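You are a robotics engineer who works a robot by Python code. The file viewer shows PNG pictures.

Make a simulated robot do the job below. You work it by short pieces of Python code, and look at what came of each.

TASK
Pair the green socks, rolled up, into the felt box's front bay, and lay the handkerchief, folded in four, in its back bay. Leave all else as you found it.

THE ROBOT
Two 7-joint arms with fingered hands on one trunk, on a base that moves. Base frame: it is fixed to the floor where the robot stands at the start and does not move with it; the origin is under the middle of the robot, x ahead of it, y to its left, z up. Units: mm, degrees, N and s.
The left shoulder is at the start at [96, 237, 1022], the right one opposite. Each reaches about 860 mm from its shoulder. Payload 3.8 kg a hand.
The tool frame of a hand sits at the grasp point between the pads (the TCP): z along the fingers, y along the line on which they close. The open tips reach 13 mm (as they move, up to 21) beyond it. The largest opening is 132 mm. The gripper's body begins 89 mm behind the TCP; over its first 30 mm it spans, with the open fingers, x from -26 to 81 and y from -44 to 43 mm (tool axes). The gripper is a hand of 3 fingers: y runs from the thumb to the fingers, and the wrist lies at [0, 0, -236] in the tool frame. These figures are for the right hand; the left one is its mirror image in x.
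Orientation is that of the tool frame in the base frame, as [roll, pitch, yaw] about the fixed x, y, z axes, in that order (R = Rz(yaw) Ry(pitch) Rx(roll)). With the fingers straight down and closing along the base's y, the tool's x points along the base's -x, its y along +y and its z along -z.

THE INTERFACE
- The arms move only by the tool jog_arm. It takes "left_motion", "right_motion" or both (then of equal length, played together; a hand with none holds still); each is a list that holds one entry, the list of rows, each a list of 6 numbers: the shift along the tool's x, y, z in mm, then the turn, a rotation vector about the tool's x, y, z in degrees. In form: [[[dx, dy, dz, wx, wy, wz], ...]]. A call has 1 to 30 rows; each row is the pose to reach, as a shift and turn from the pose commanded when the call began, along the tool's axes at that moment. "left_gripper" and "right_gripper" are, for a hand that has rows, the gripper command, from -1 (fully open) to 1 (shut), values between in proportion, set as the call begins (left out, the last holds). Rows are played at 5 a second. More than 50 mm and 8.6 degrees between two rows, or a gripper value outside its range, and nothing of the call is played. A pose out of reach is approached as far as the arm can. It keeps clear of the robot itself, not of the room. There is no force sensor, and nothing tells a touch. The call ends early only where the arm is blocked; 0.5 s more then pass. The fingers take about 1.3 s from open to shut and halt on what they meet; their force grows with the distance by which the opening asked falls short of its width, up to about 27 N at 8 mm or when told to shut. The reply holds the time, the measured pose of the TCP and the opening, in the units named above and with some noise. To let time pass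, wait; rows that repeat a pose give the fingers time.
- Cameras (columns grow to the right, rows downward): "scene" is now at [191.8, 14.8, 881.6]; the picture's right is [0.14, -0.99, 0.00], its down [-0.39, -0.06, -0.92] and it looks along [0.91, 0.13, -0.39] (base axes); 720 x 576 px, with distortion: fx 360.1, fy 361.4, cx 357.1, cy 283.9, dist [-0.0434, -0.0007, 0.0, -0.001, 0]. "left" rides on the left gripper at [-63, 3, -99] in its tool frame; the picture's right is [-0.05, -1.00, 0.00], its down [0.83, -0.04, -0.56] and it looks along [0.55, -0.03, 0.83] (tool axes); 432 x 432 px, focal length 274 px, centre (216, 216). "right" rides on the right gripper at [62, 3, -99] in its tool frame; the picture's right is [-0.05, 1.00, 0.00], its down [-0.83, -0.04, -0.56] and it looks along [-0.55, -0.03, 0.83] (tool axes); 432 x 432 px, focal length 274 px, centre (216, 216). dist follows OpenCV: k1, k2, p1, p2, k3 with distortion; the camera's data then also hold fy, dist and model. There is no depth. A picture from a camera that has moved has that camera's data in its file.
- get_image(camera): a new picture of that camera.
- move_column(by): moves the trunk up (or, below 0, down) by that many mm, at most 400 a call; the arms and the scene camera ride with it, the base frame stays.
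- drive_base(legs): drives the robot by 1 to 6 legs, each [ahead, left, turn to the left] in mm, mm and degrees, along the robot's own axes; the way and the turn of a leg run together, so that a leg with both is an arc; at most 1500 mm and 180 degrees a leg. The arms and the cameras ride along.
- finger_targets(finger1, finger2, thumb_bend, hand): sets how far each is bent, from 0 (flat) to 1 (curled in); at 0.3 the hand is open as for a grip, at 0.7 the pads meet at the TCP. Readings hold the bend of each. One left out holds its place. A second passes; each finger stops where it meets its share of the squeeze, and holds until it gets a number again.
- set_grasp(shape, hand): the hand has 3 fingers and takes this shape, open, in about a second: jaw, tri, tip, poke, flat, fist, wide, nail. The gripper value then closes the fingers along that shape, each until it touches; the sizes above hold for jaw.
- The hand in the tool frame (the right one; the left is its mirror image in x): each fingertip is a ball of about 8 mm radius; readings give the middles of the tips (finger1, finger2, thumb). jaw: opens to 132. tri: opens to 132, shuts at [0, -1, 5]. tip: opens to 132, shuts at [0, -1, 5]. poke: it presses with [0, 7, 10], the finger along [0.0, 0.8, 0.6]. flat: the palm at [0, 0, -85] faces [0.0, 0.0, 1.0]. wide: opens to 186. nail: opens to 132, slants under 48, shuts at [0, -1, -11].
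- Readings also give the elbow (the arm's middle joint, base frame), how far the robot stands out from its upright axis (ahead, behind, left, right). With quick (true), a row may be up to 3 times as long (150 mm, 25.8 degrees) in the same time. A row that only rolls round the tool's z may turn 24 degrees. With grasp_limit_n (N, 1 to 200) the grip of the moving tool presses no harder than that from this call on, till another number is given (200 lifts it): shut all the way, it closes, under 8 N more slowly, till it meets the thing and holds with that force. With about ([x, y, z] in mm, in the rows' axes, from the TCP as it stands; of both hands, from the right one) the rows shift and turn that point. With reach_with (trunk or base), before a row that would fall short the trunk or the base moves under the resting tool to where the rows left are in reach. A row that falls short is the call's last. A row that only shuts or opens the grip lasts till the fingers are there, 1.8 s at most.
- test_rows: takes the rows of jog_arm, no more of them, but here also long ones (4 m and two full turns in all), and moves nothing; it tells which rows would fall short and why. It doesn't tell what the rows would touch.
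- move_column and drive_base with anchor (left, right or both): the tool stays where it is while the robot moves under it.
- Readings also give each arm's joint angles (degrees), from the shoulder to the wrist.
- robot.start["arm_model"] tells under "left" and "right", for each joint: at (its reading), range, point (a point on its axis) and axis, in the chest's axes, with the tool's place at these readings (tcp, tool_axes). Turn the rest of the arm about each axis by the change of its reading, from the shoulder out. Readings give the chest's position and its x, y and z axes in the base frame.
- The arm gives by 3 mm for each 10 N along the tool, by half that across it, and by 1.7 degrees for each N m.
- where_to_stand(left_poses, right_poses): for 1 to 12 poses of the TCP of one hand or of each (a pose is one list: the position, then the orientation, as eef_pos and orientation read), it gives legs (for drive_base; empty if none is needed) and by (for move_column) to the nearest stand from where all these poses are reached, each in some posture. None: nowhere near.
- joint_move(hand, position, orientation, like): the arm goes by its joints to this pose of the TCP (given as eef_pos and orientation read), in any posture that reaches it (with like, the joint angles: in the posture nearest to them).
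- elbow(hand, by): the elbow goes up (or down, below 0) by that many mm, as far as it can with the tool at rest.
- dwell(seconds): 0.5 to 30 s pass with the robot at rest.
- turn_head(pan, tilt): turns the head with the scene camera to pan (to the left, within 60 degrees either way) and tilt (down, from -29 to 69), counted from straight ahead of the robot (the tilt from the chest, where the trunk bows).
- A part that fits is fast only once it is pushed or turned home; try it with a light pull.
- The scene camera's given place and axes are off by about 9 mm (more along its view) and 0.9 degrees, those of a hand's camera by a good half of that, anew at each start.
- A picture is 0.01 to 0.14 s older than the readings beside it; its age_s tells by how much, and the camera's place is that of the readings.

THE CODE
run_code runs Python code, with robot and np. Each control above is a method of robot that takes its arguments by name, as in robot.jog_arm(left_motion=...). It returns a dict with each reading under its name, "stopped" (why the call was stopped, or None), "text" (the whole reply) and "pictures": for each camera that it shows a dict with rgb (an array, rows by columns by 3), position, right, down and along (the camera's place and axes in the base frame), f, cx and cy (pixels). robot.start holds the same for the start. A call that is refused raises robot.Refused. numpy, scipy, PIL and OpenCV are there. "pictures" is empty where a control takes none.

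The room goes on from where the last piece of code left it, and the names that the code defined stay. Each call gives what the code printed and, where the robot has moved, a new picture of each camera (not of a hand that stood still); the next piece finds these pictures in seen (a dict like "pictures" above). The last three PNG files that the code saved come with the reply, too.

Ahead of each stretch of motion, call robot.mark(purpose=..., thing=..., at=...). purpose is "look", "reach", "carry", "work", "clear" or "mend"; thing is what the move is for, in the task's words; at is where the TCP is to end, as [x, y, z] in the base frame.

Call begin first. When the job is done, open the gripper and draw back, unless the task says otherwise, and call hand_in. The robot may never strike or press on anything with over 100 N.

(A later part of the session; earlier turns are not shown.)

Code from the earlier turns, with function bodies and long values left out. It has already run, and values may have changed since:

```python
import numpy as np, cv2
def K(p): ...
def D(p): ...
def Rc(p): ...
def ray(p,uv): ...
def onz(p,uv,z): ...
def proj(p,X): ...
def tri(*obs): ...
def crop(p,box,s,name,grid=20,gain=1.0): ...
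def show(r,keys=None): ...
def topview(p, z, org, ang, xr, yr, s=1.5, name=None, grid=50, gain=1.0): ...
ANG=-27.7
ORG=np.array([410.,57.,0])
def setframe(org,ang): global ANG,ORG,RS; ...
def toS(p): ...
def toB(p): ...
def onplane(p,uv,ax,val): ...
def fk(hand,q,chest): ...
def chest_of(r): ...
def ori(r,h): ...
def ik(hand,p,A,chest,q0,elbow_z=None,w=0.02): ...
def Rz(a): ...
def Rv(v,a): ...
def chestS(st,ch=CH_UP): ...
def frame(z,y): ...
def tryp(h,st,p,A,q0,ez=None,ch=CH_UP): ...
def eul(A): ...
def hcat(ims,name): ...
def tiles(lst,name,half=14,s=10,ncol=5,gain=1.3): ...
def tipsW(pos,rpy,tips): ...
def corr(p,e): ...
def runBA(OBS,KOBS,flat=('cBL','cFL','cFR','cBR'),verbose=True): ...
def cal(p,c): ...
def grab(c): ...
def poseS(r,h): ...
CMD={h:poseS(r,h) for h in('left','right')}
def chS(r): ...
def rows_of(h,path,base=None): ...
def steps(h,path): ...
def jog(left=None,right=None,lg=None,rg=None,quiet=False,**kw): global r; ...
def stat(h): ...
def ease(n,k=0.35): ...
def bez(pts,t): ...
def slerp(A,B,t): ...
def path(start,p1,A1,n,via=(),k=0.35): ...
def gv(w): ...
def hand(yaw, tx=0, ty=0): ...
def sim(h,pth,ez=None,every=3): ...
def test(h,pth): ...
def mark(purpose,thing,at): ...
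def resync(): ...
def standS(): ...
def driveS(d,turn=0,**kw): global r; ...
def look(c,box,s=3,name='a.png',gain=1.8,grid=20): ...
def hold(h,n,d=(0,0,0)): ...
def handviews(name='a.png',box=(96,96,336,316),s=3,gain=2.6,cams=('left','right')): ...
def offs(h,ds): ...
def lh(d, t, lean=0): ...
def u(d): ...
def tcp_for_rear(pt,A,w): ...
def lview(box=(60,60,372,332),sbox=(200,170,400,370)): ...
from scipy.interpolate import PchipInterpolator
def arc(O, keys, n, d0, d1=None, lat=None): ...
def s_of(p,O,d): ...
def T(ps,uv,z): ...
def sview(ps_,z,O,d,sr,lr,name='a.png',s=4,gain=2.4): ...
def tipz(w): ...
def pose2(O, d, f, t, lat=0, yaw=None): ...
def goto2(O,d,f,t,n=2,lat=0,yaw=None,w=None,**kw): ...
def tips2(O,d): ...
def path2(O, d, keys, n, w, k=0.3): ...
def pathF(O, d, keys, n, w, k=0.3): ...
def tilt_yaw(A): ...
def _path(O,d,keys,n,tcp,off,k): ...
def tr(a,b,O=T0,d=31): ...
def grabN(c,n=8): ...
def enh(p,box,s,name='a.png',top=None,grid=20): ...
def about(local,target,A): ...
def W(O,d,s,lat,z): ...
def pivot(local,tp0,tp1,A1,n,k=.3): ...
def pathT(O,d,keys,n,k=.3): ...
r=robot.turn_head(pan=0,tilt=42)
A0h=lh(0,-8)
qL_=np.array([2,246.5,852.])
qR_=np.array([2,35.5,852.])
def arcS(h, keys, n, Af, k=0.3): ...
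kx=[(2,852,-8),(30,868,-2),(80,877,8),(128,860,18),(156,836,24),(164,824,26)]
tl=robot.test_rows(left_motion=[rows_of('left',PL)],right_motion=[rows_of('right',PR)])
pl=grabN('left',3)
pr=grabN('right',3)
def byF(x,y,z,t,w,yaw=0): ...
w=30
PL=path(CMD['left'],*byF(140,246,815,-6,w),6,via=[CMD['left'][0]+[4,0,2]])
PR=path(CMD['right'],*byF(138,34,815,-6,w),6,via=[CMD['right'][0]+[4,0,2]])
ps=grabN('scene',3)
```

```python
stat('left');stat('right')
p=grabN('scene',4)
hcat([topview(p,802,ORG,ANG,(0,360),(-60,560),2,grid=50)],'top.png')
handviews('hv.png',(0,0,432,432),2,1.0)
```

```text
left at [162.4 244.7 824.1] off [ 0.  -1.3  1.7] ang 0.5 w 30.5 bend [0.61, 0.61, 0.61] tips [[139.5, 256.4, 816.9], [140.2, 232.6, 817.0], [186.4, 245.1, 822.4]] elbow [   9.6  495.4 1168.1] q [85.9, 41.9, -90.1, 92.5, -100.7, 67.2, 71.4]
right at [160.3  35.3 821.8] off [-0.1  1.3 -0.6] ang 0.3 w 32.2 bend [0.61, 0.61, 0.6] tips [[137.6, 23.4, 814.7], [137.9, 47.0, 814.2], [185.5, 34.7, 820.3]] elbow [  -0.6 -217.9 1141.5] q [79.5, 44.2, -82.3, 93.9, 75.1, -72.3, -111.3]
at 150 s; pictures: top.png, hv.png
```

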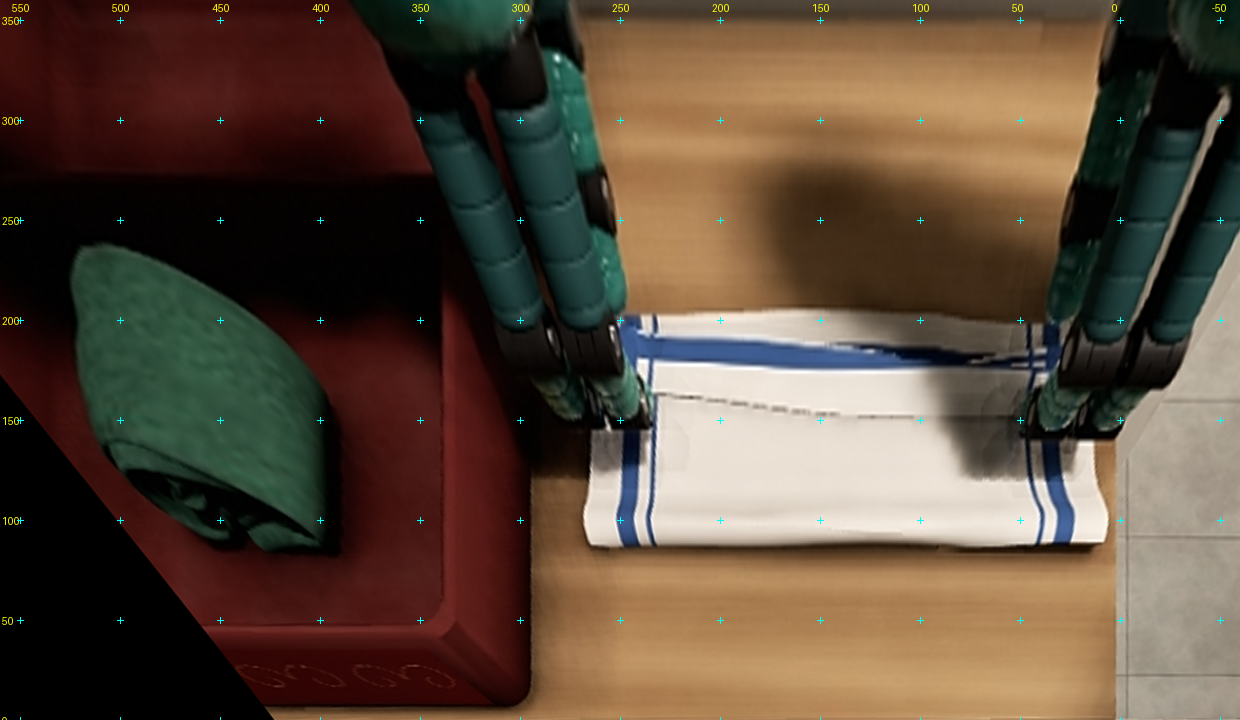

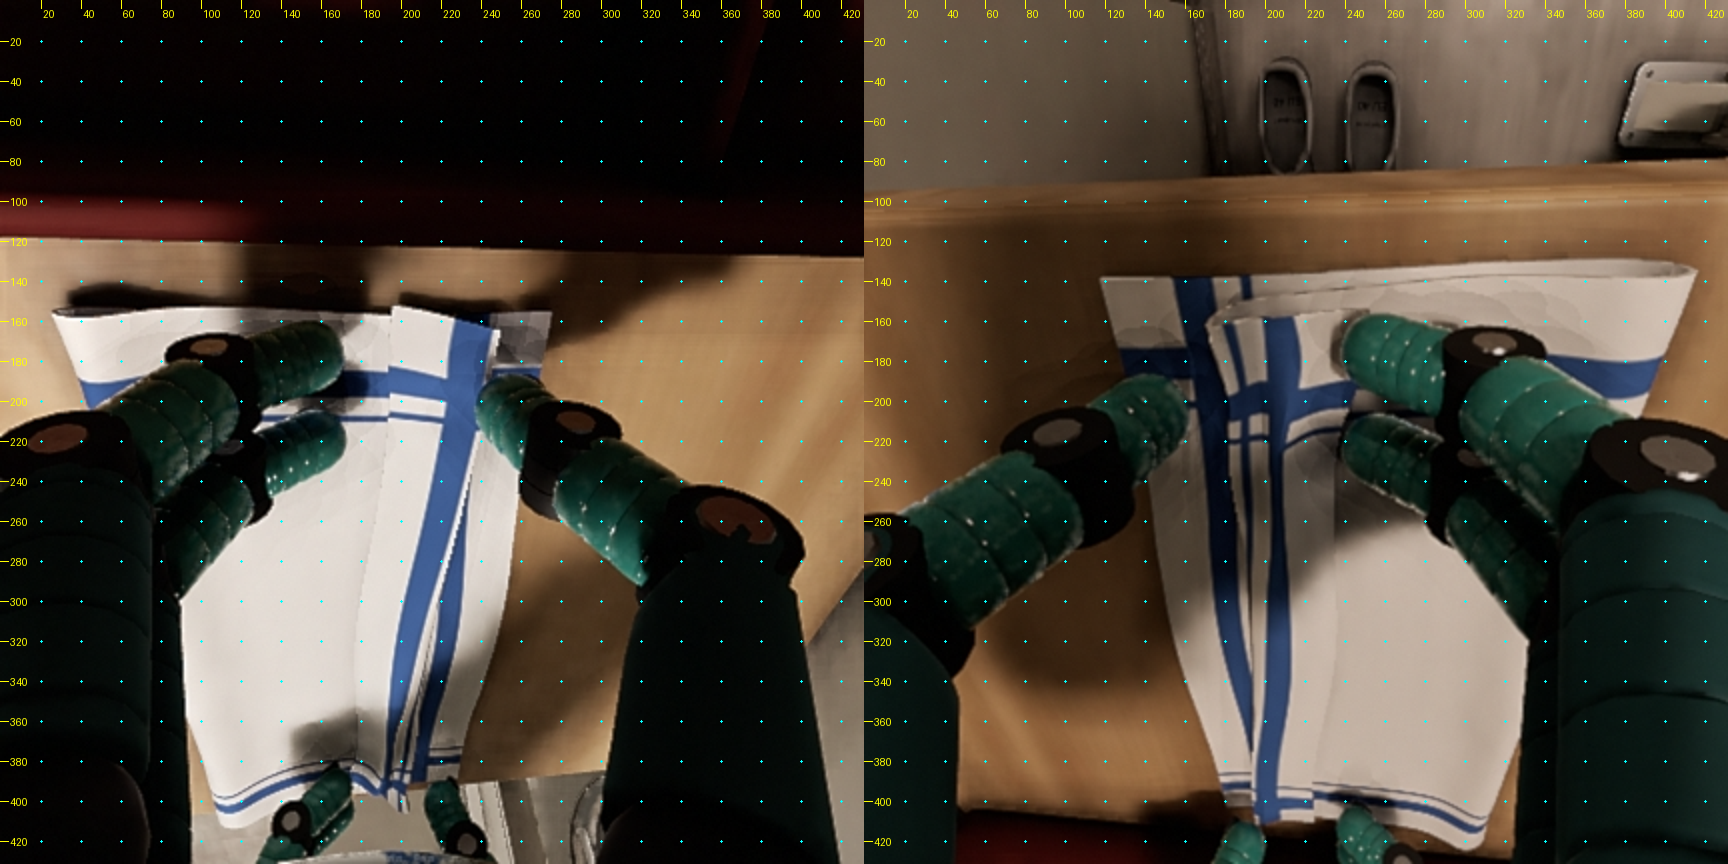

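```python
def fpath(h,keys,n,w,y,k=.3):
    # keys: (x,z,tilt) of the fingers' midpoint
    ks=np.array(keys,float);c=np.concatenate([[0],np.cumsum(np.linalg.norm(np.diff(ks,axis=0),axis=1))]);c/=c[-1]
    f=PchipInterpolator(c,ks);return [byF(f(t)[0],y,f(t)[1],f(t)[2],w) for t in ease(n,k)]
for h in('left','right'):
    p,A=CMD[h];print(h,p+A@np.array([0,23,5.]))
pl=fpath('left',[(139,815.2,-6),(150,812.3,-9),(180,812.3,-14),(206,812.3,-15)],12,30,245.5)
pr=fpath('right',[(137,814.8,-6),(146,814,-9),(178,814,-14),(205,813.6,-15)],12,30,34)
print(steps('left',pl),steps('right',pr))
test('left',pl);test('right',pr)
mark('work','brush the handkerchief hem flat',pl[-1][0])
jog(left=pl,right=pr)
p=grabN('scene',4)
hcat([topview(p,802,ORG,ANG,(0,360),(-60,360),2.5,grid=50)],'top.png')
handviews('hv.png',(0,0,432,432),2,1.0)
```

```text
left [140. 246. 815.]
right [138.  34. 815.]
[6.4 1.3] [6.5 1.5]
every row is in reach
left fingertips at the last pose, as now bent (base frame): [[712.0, 190.0, 814.0], [701.0, 169.0, 814.0], [747.0, 159.0, 827.0]]
every row is in reach
right fingertips at the last pose, as now bent (base frame): [[601.0, -17.0, 813.0], [612.0, 4.0, 813.0], [647.0, -28.0, 827.0]]
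left at [225.5 246.1 824.2] off [-1.4  0.6  1.1] ang 0.2 w 30.5 bend [0.61, 0.61, 0.61] tips [[204.0, 257.9, 813.7], [204.8, 234.1, 813.7], [249.6, 246.5, 826.2]] elbow [  13.9  480.6 1160.1] q [86.0, 38.7, -90.3, 83.9, -107.5, 63.3, 69.5]
right at [226.2  35.6 822.9] off [ 0.3  1.6 -1.5] ang 0.4 w 32.5 bend [0.61, 0.61, 0.6] tips [[205.0, 23.7, 812.3], [205.3, 47.3, 811.8], [251.3, 35.2, 825.4]] elbow [   2.9 -200.2 1137.5] q [80.2, 41.2, -82.4, 85.7, 68.0, -67.6, -113.6]
at 153 s; pictures: scene, right, left, top.png, hv.png
```

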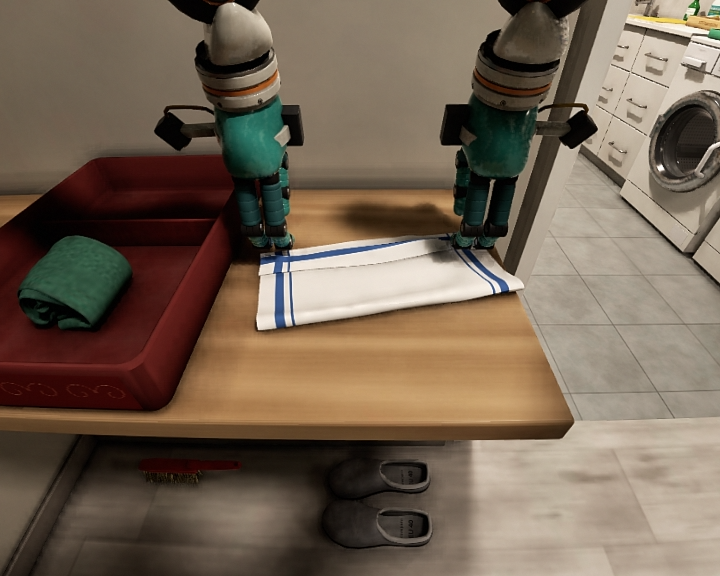

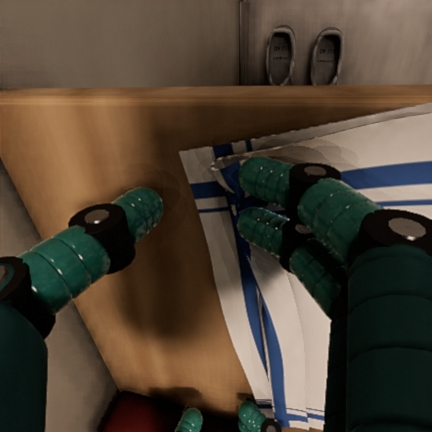

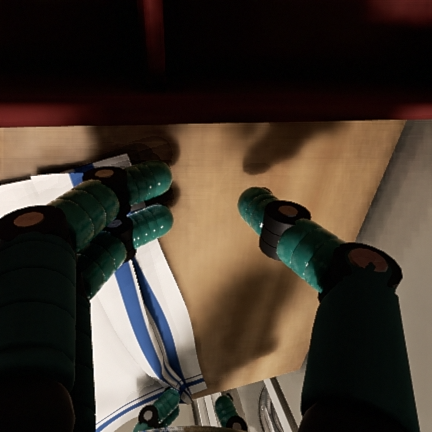

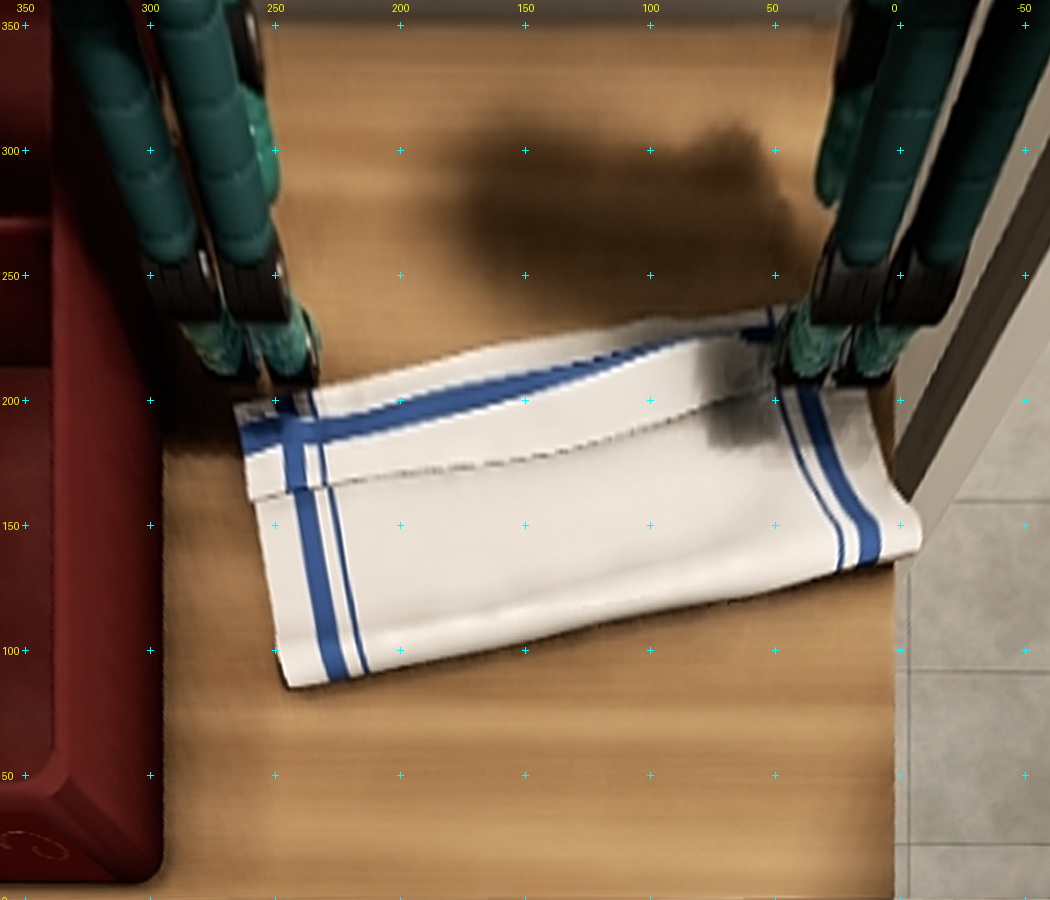

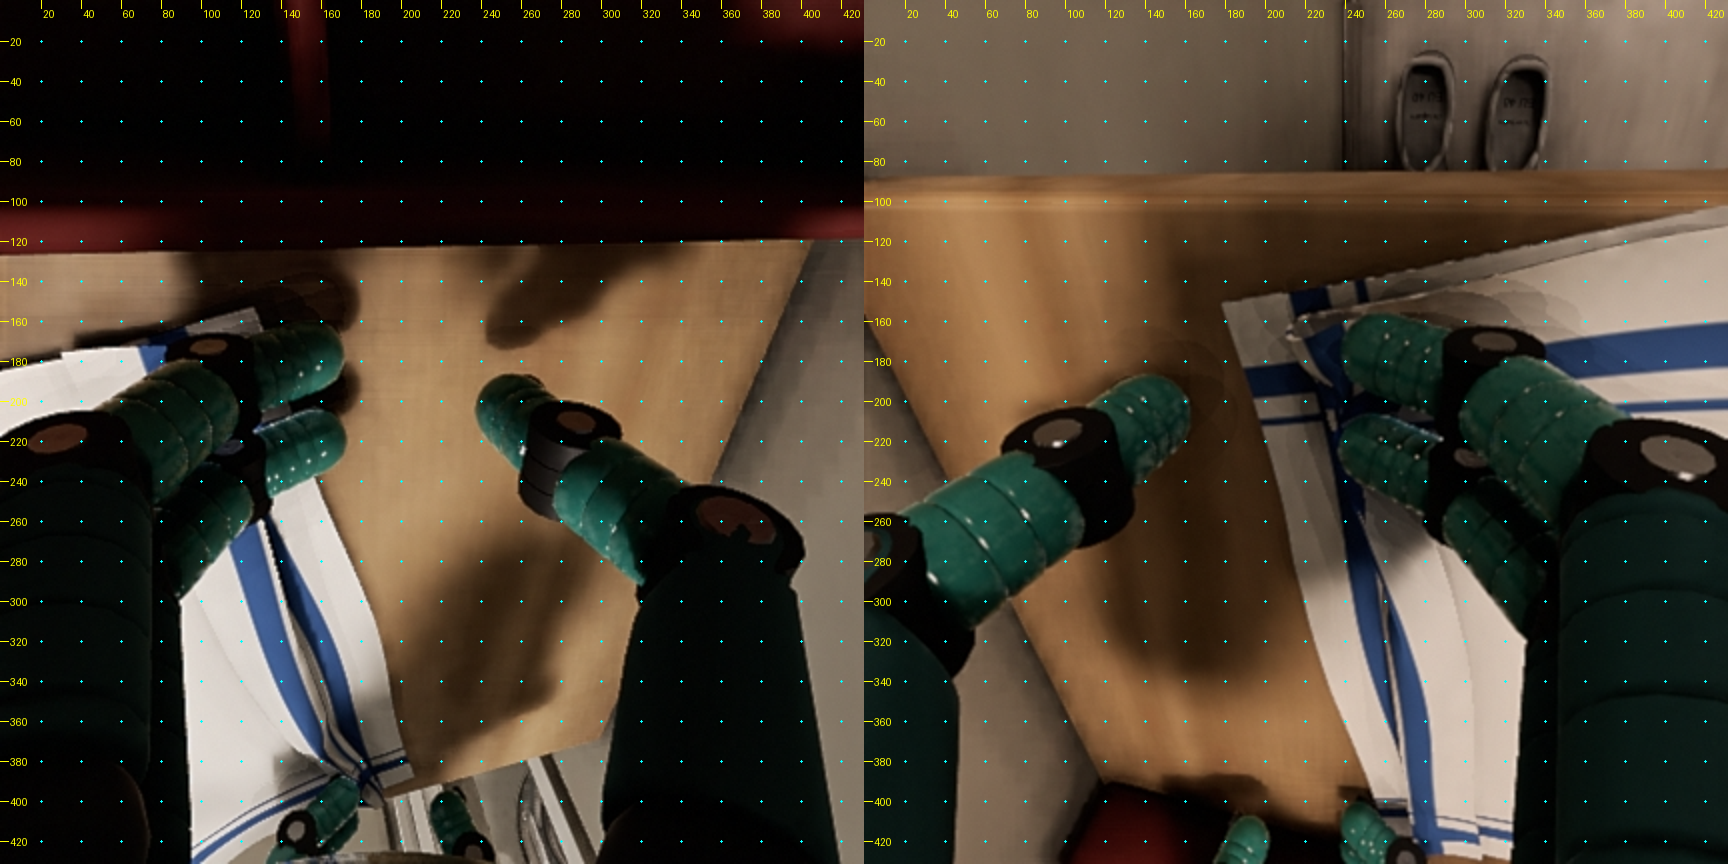

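```python
pL,AL=byF(146,212,824,0,6,yaw=10);pR,AR=byF(176,62,824,0,6,yaw=10)
pl=path(CMD['left'],pL,AL,8,via=[CMD['left'][0]+[0,0,20],pL+[10,5,8]])
pr=path(CMD['right'],pR,AR,8,via=[CMD['right'][0]+[2,0,24],pR+[10,-5,10]])
print(steps('left',pl),steps('right',pr))
test('left',pl);test('right',pr)
mark('mend','open the doubled-back hem of the handkerchief',pL)
jog(left=pl,right=pr,lg=gv(6),rg=gv(6))
p=grabN('scene',4)
hcat([topview(p,804,ORG,ANG,(0,360),(-60,360),2.5,grid=50)],'top.png')
ps=handviews('hv.png',(0,0,432,432),2,1.0)
print(r['left_fingertips'],r['right_fingertips'])
```

```text
[15.6  2.6] [10.   2.6]
every row is in reach
left fingertips at the last pose, as now bent (base frame): [[630.0, 194.0, 826.0], [623.0, 171.0, 826.0], [671.0, 168.0, 827.0]]
every row is in reach
right fingertips at the last pose, as now bent (base frame): [[579.0, 24.0, 824.0], [586.0, 47.0, 824.0], [628.0, 21.0, 825.0]]
left at [156.9 215.7 831.7] off [0.1 1.8 2.7] ang 0.1 w 7.6 bend [0.68, 0.68, 0.67] tips [[143.9, 224.8, 826.4], [147.5, 202.4, 827.0], [168.6, 217.5, 827.4]] elbow [  16.2  464.1 1155.5] q [86.0, 35.6, -86.8, 84.0, -93.7, 73.0, 76.3]
right at [187.4  66.6 829.3] off [0.6 2.7 0.3] ang 0.2 w 6.3 bend [0.68, 0.68, 0.68] tips [[178.5, 52.9, 824.6], [174.6, 75.4, 824.5], [199.8, 68.4, 825.0]] elbow [  12.9 -169.5 1140.6] q [82.5, 35.3, -81.3, 77.3, 84.3, -76.0, -130.8]
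[[-11.2, 11.2, 5.3], [11.5, 11.5, 4.7], [0.3, -11.8, 4.3]] [[12.0, 11.2, 4.7], [-10.9, 11.1, 4.8], [0.4, -12.5, 4.3]]
at 156 s; pictures: scene, right, left, top.png, hv.png
```

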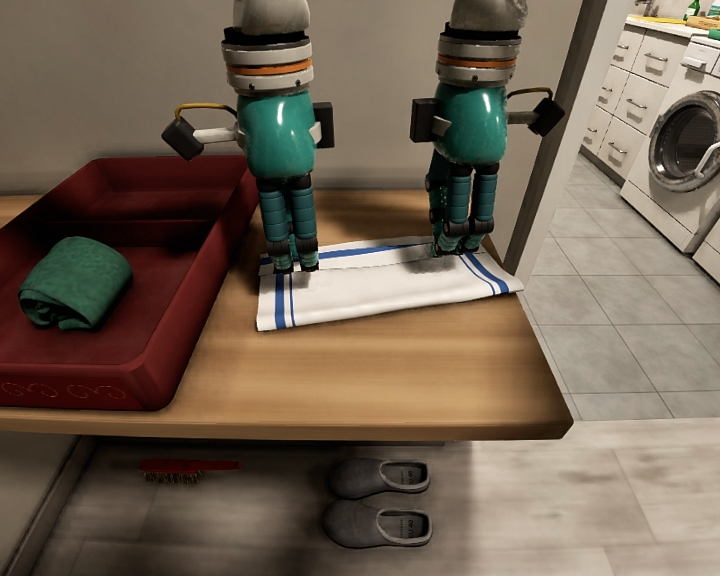

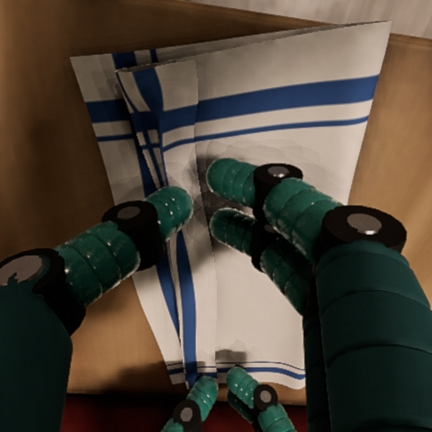

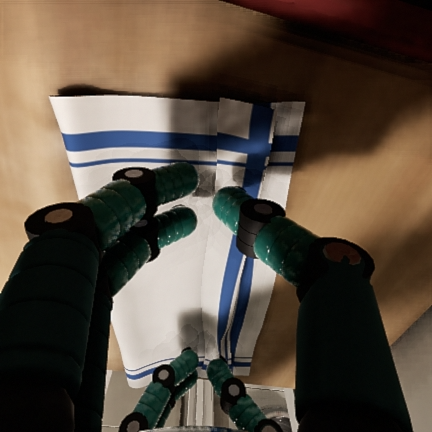

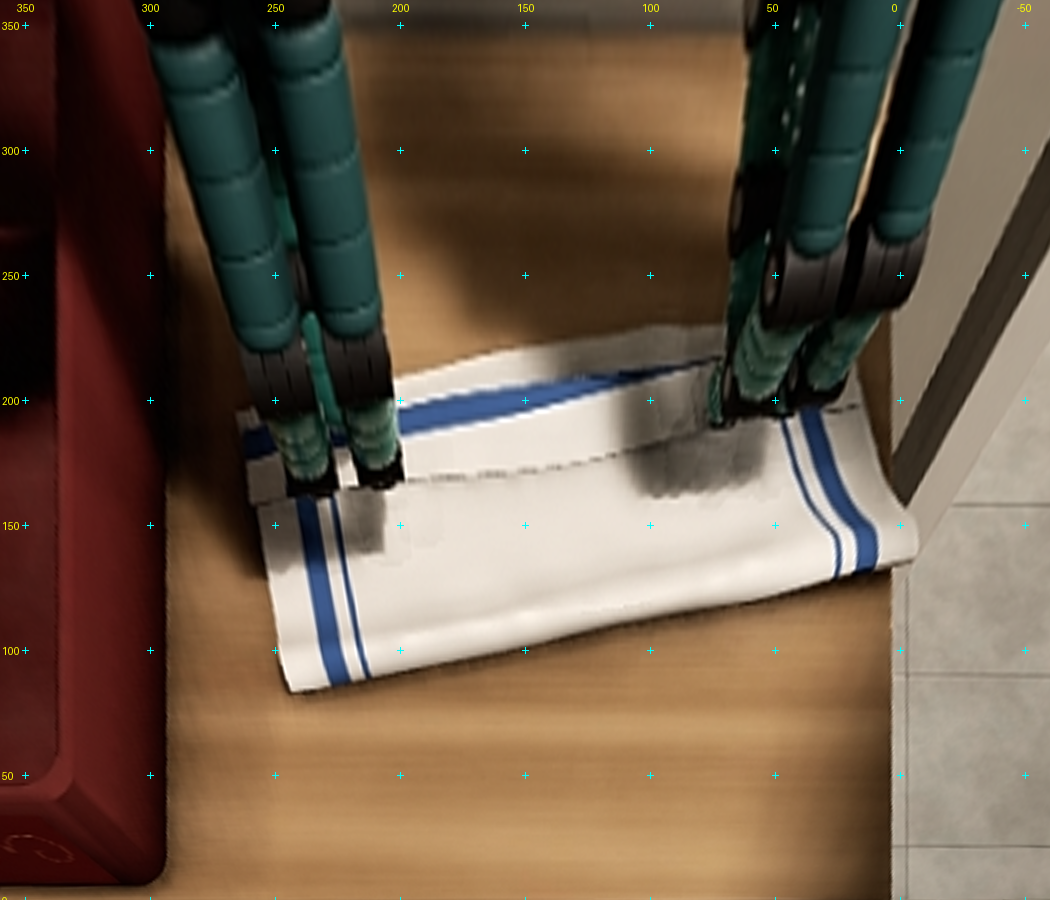

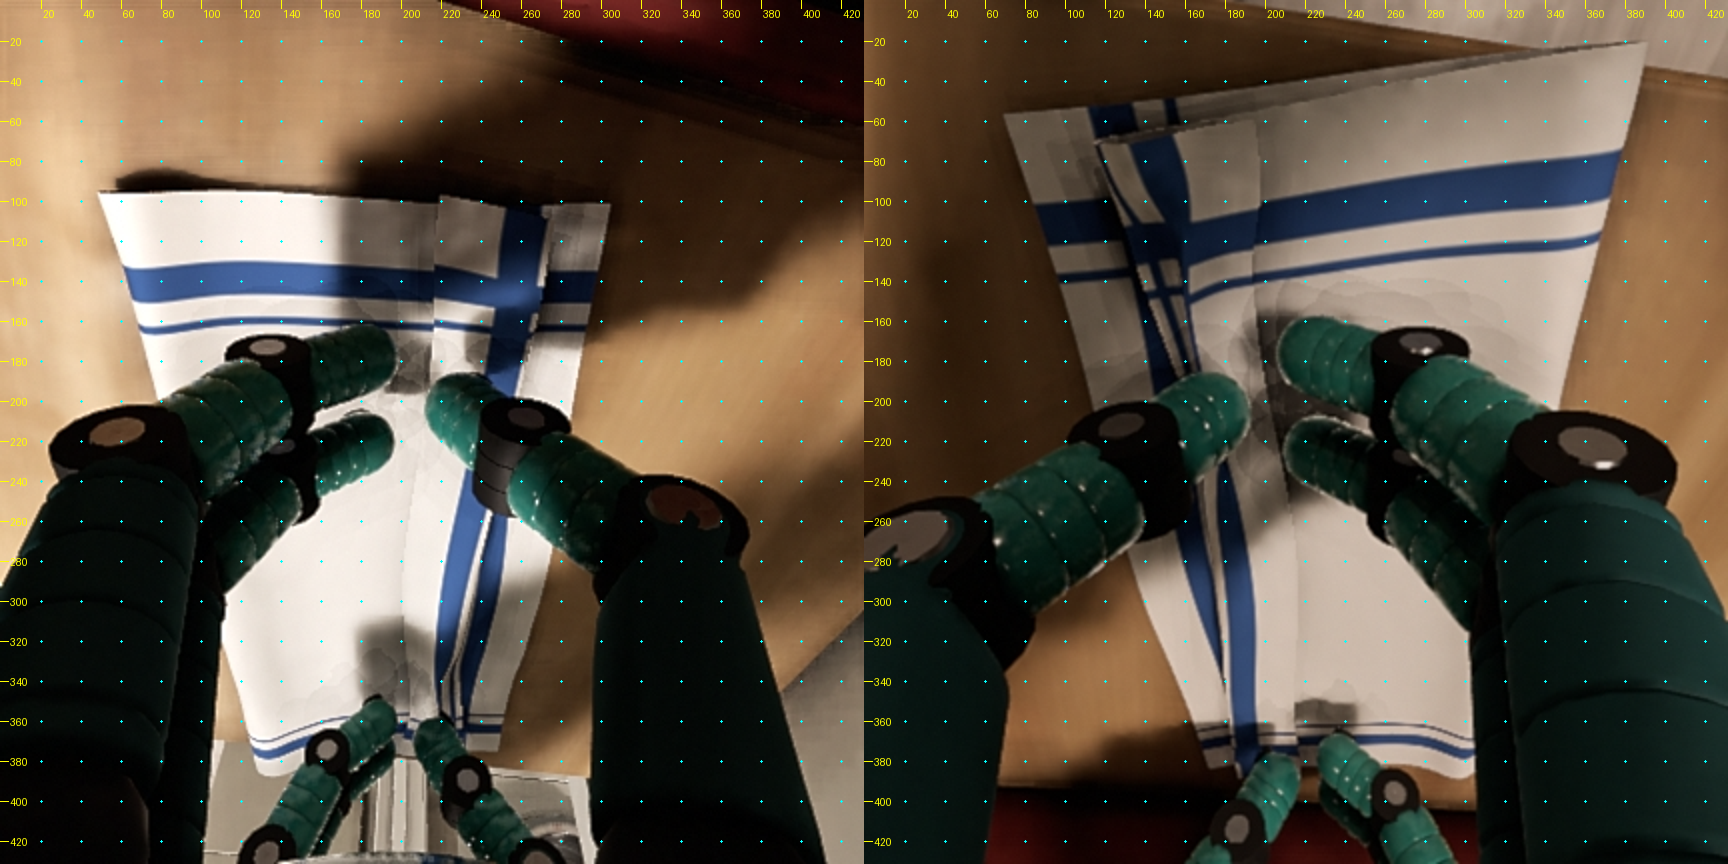

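```python
pL_=grabN('left',4);pR_=grabN('right',4)
hcat([crop(pL_,(190,80,320,260),6,'a.png',gain=1.3),crop(pR_,(60,40,230,220),6,'a.png',gain=1.6)],'a.png')
hcat([topview(pL_,804,ORG,ANG,(70,260),(120,290),5,grid=20,gain=1.2),topview(pR_,804,ORG,ANG,(70,260),(-20,150),5,grid=20,gain=1.5)],'b.png')
```

```text
at 156 s; pictures: a.png, b.png
```

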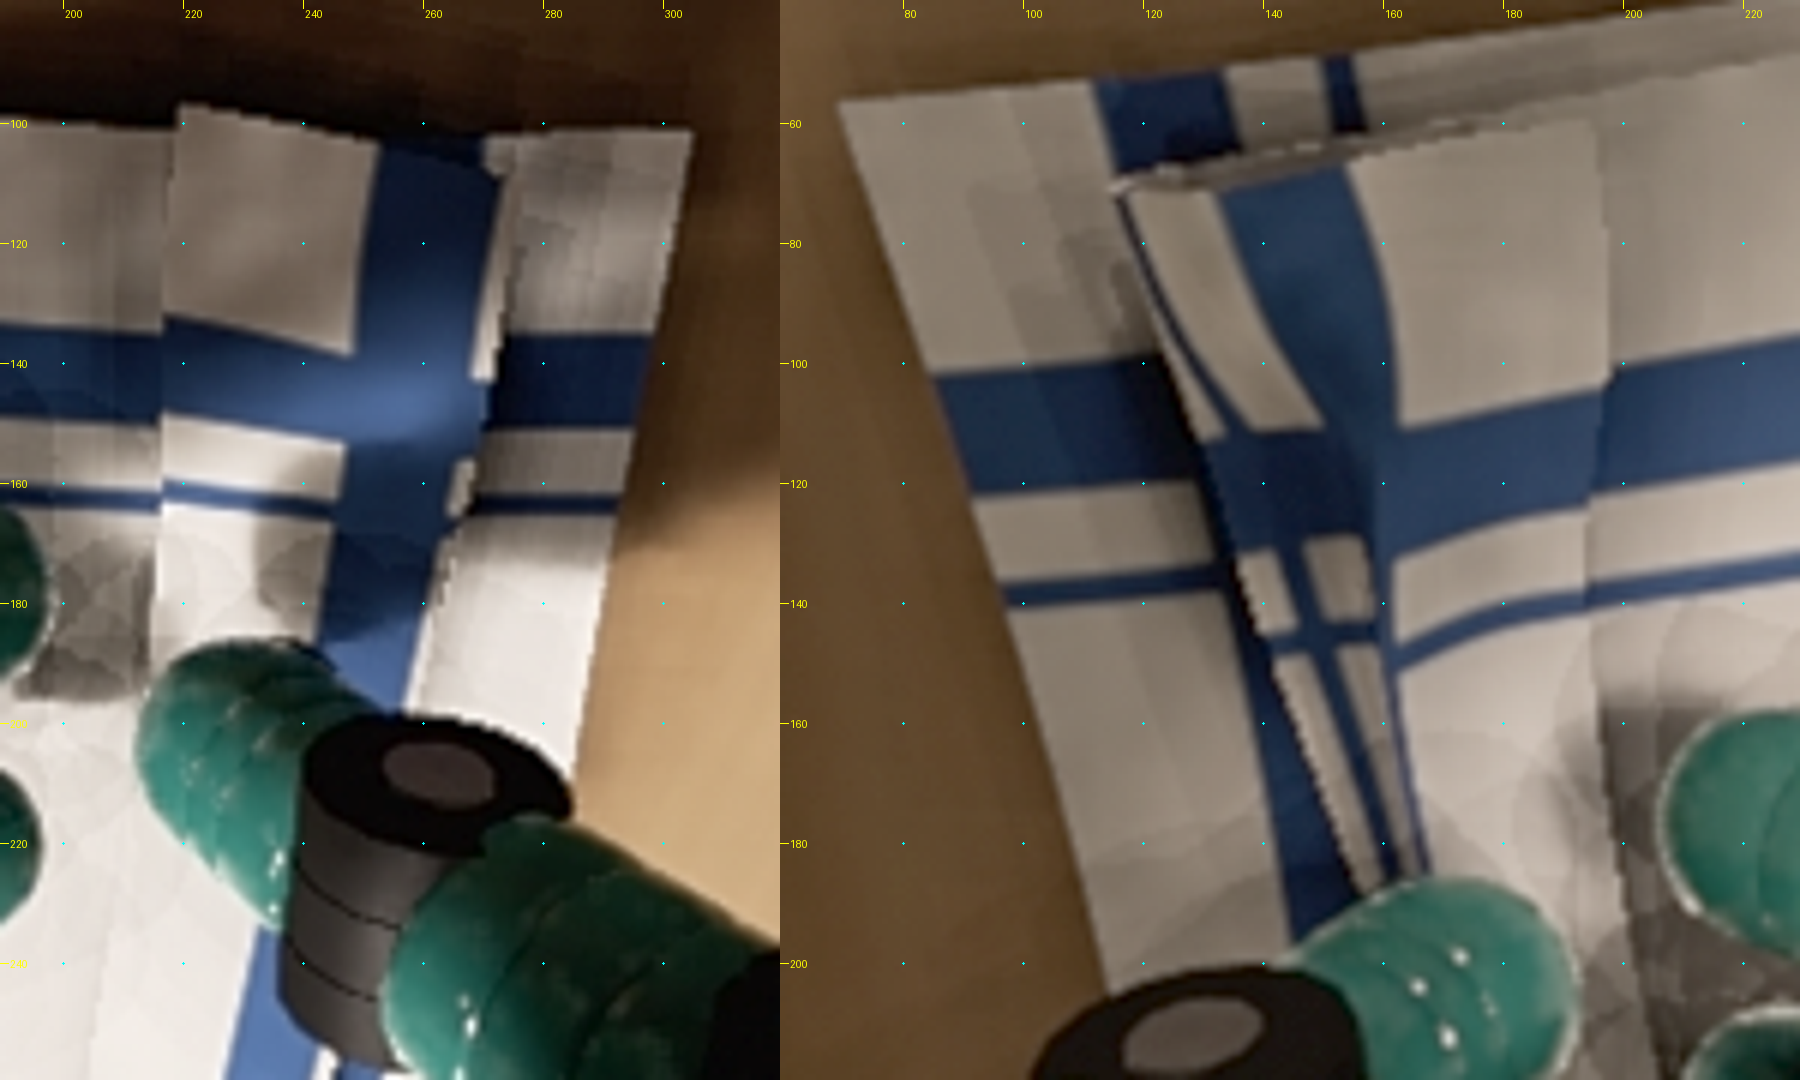

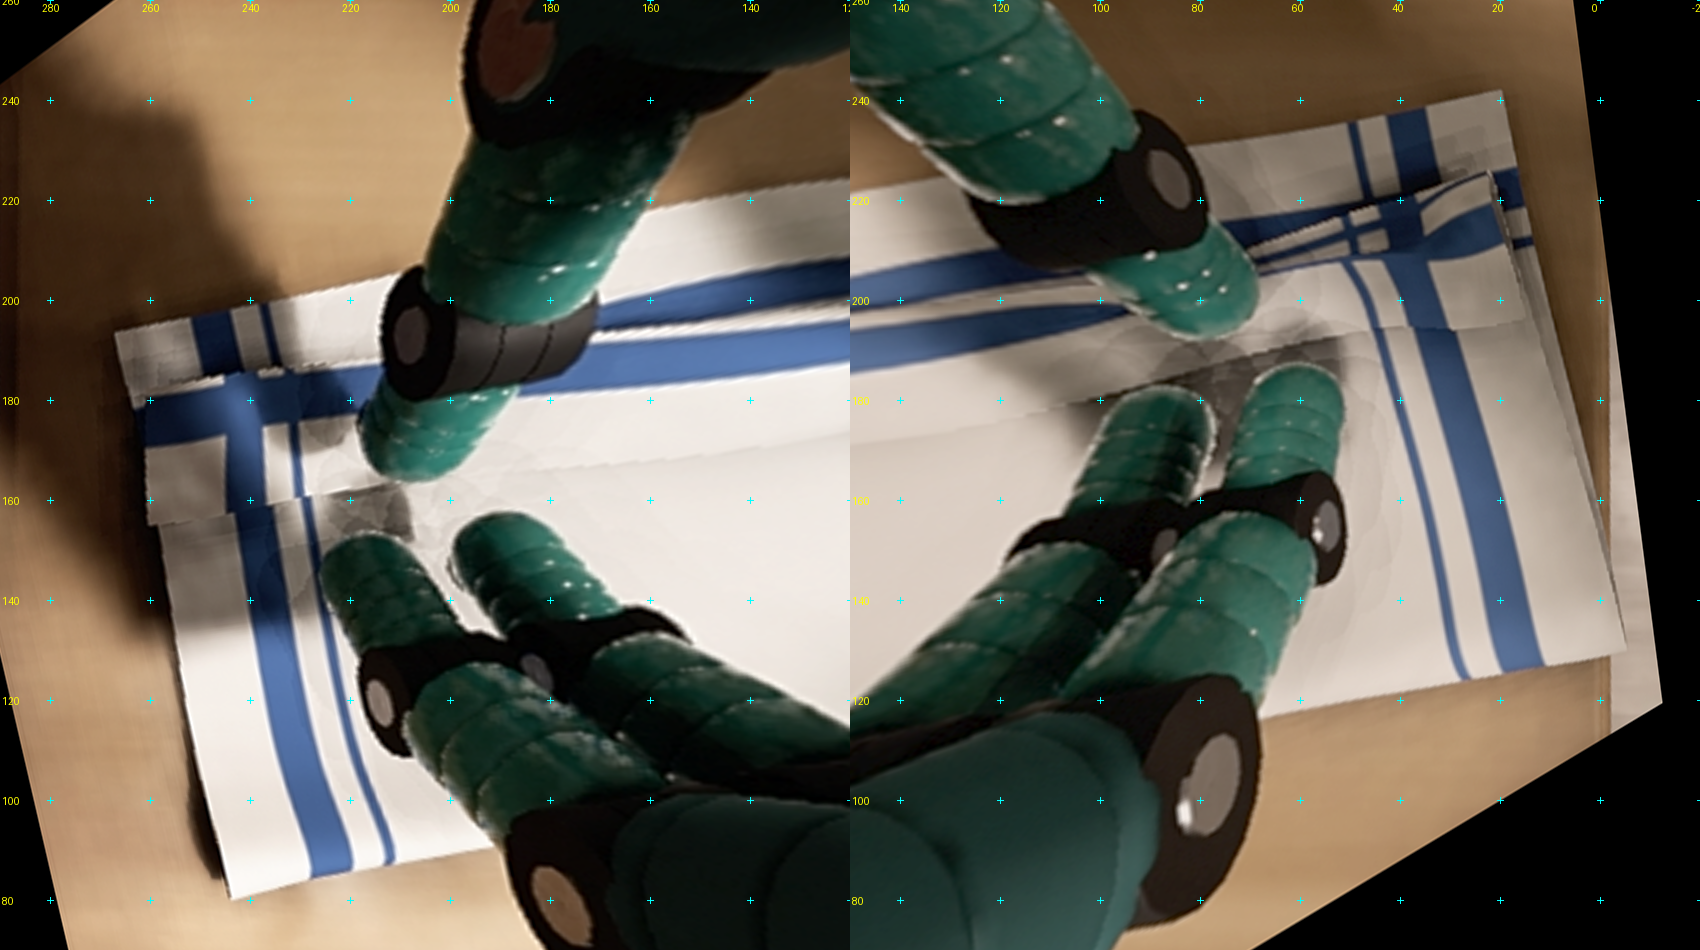

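```python
pL,AL=byF(143,211.5,808.2,0,6,yaw=10);pR,AR=byF(170,61,810.0,0,6,yaw=10)
mark('mend','draw the doubled-back hem out flat',pL+30*u(10))
jog(left=path(CMD['left'],pL,AL,4),right=path(CMD['right'],pR,AR,4))
ds=[u(10)*d for d in (12,26,30,30)]
jog(left=offs('left',ds),right=offs('right',ds),lg=gv(66),rg=gv(66))
p=grabN('scene',4)
hcat([topview(p,804,ORG,ANG,(0,360),(-60,360),2.5,grid=50)],'top.png')
ps=handviews('hv.png',(0,0,432,432),2,1.2)
```

```text
left at [154.6 213.2 815.9] off [ 0.7 -0.2  2.7] ang 0.2 w 8.3 bend [0.68, 0.68, 0.67] tips [[141.6, 222.4, 810.6], [145.2, 199.9, 811.2], [166.3, 215.0, 811.6]] elbow [  14.6  458.5 1148.7] q [84.7, 34.7, -87.5, 83.4, -95.1, 71.7, 76.7]
right at [181.6  64.1 816.7] off [0.8 1.2 1.7] ang 0.1 w 6.5 bend [0.68, 0.68, 0.68] tips [[172.7, 50.3, 812.0], [168.8, 72.9, 811.9], [194.0, 65.9, 812.4]] elbow [  15.3 -171.6 1131.9] q [81.2, 35.2, -81.9, 78.1, 83.0, -74.9, -129.9]
left at [183.3 221.2 815.3] off [-0.1  2.6  2.1] ang 0.1 w 58.1 bend [0.53, 0.53, 0.51] tips [[145.1, 226.5, 810.0], [148.7, 202.5, 809.8], [218.8, 227.4, 812.6]] elbow [  19.4  450.7 1144.9] q [84.8, 32.8, -86.6, 75.5, -93.2, 72.2, 70.2]
right at [211.1  69.4 814.8] off [ 0.7  1.3 -0.2] ang 0.2 w 70.0 bend [0.5, 0.47, 0.49] tips [[171.6, 51.2, 810.0], [162.9, 72.9, 810.2], [253.6, 76.9, 810.8]] elbow [  16.1 -145.8 1125.2] q [82.0, 30.9, -80.9, 67.8, 84.5, -75.5, -136.1]
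at 159 s; pictures: scene, right, left, top.png, hv.png
```

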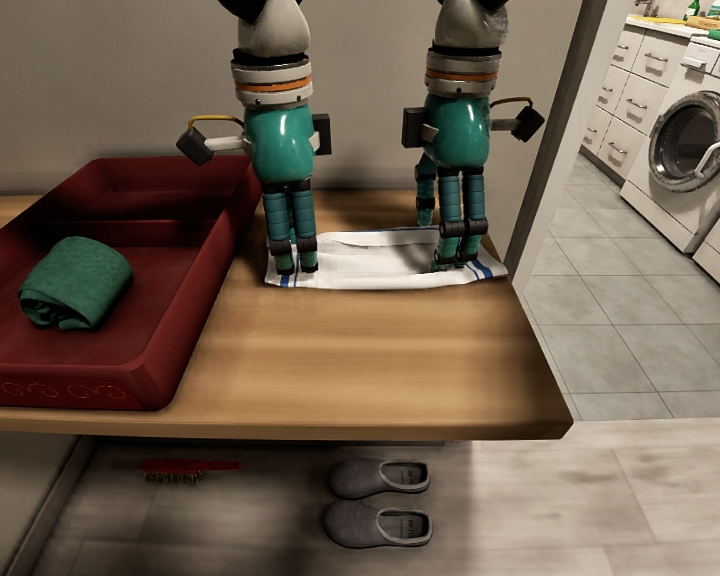

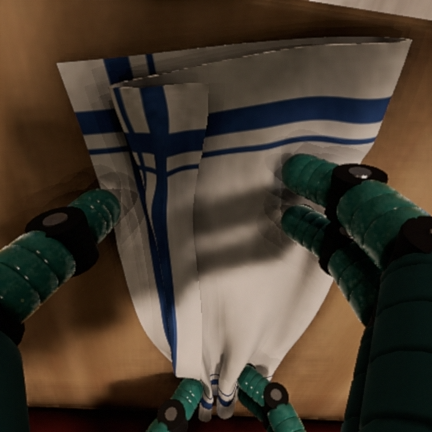

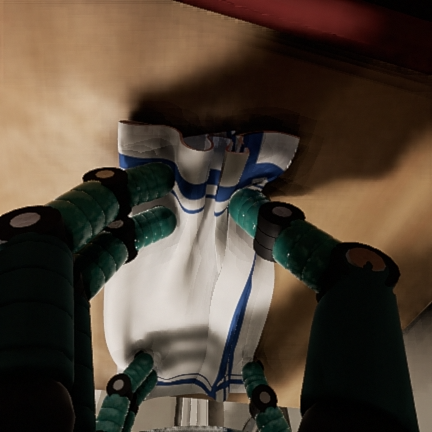

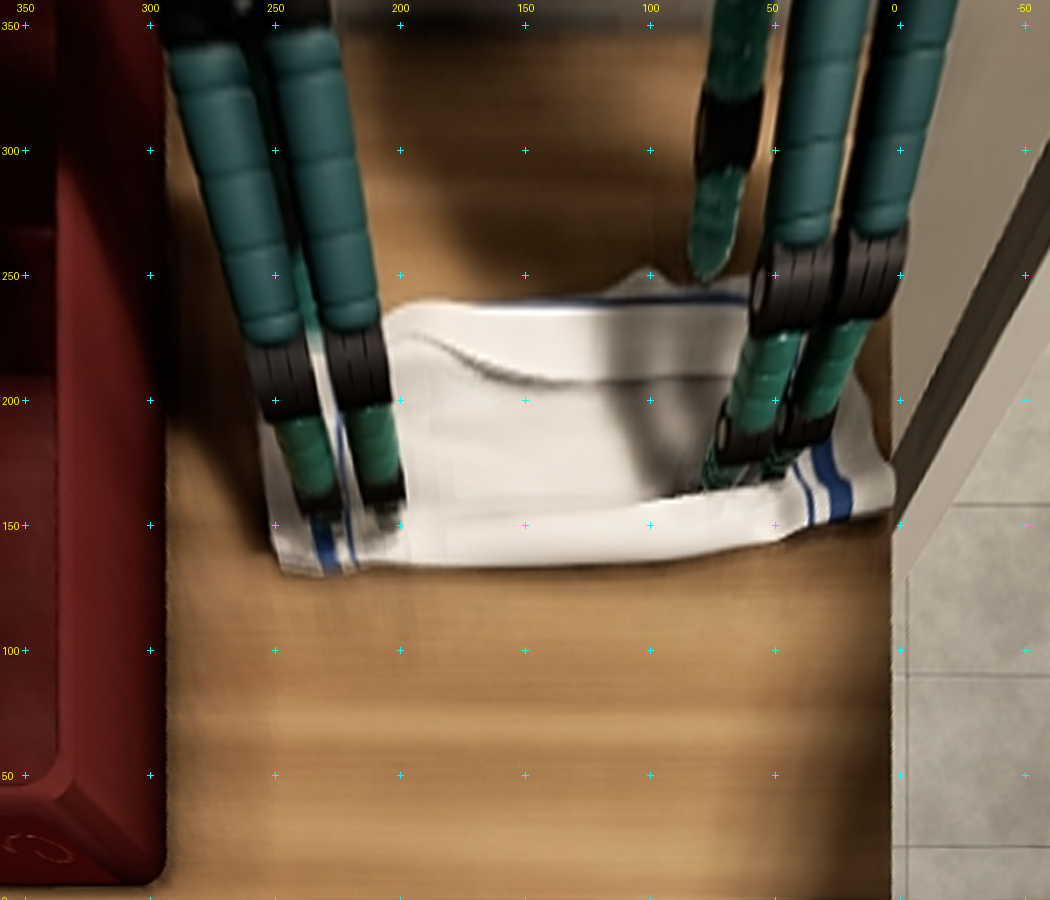

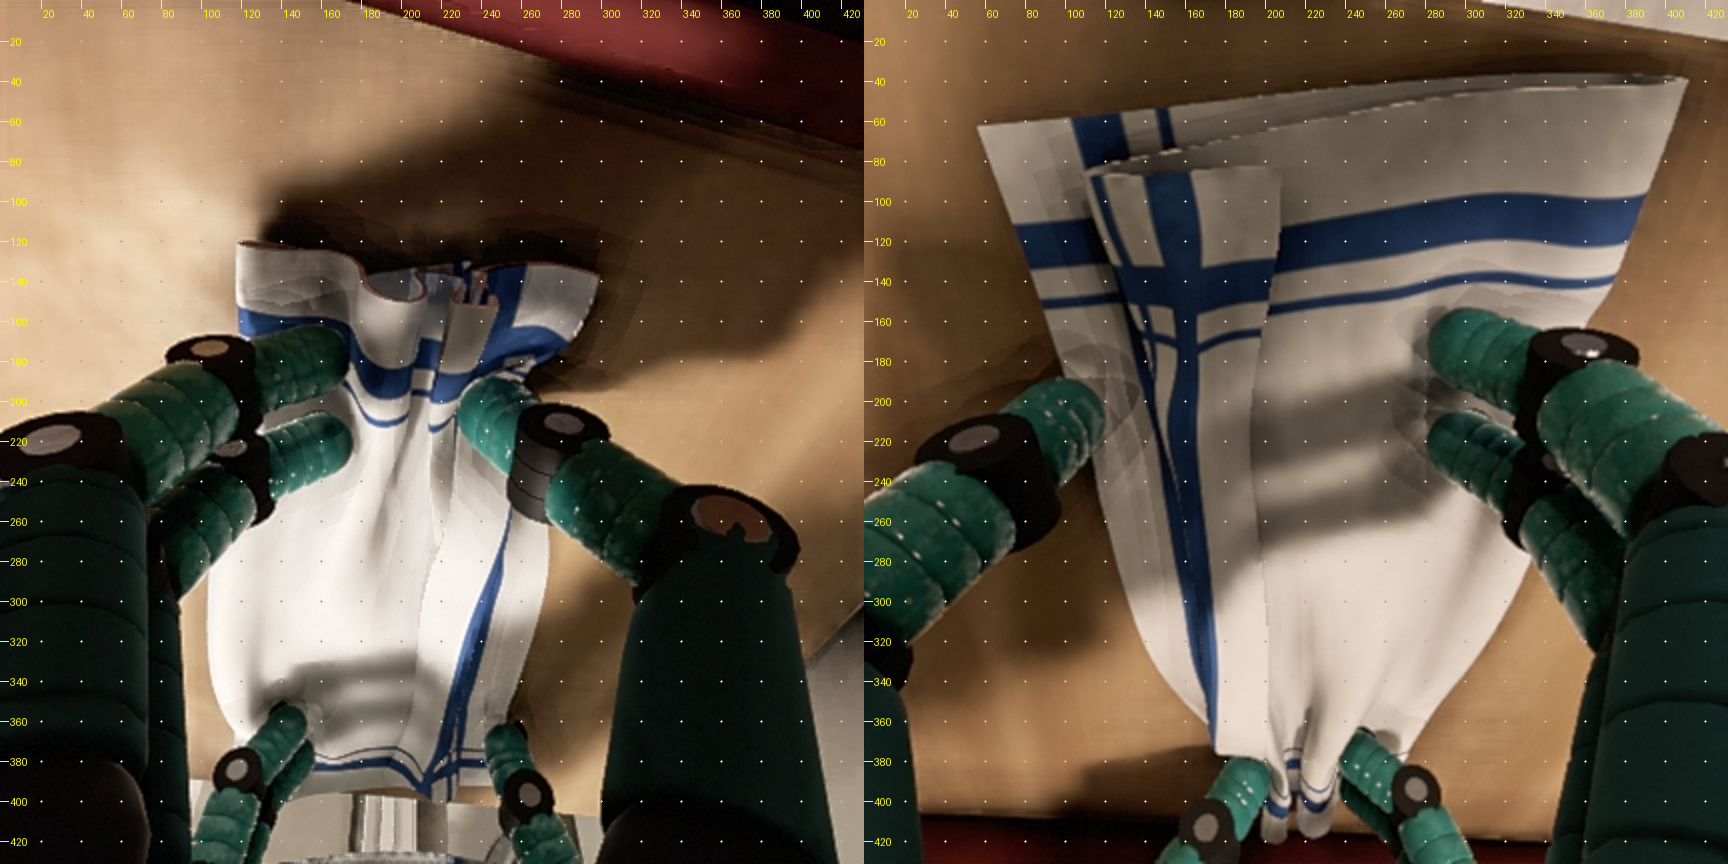

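```python
g=robot.get_image(camera='left');print(g['text'])
pL_=grabN('left',4);pR_=grabN('right',4);p=grabN('scene',6)
hcat([crop(pL_,(90,100,320,280),5,'a.png',gain=1.4),crop(pR_,(150,330,300,432),5,'a.png',gain=1.6)],'a.png')
crop(p,(240,190,540,320),5,'b.png')
```

```text
taken
at 159 s; pictures: a.png, b.png
```

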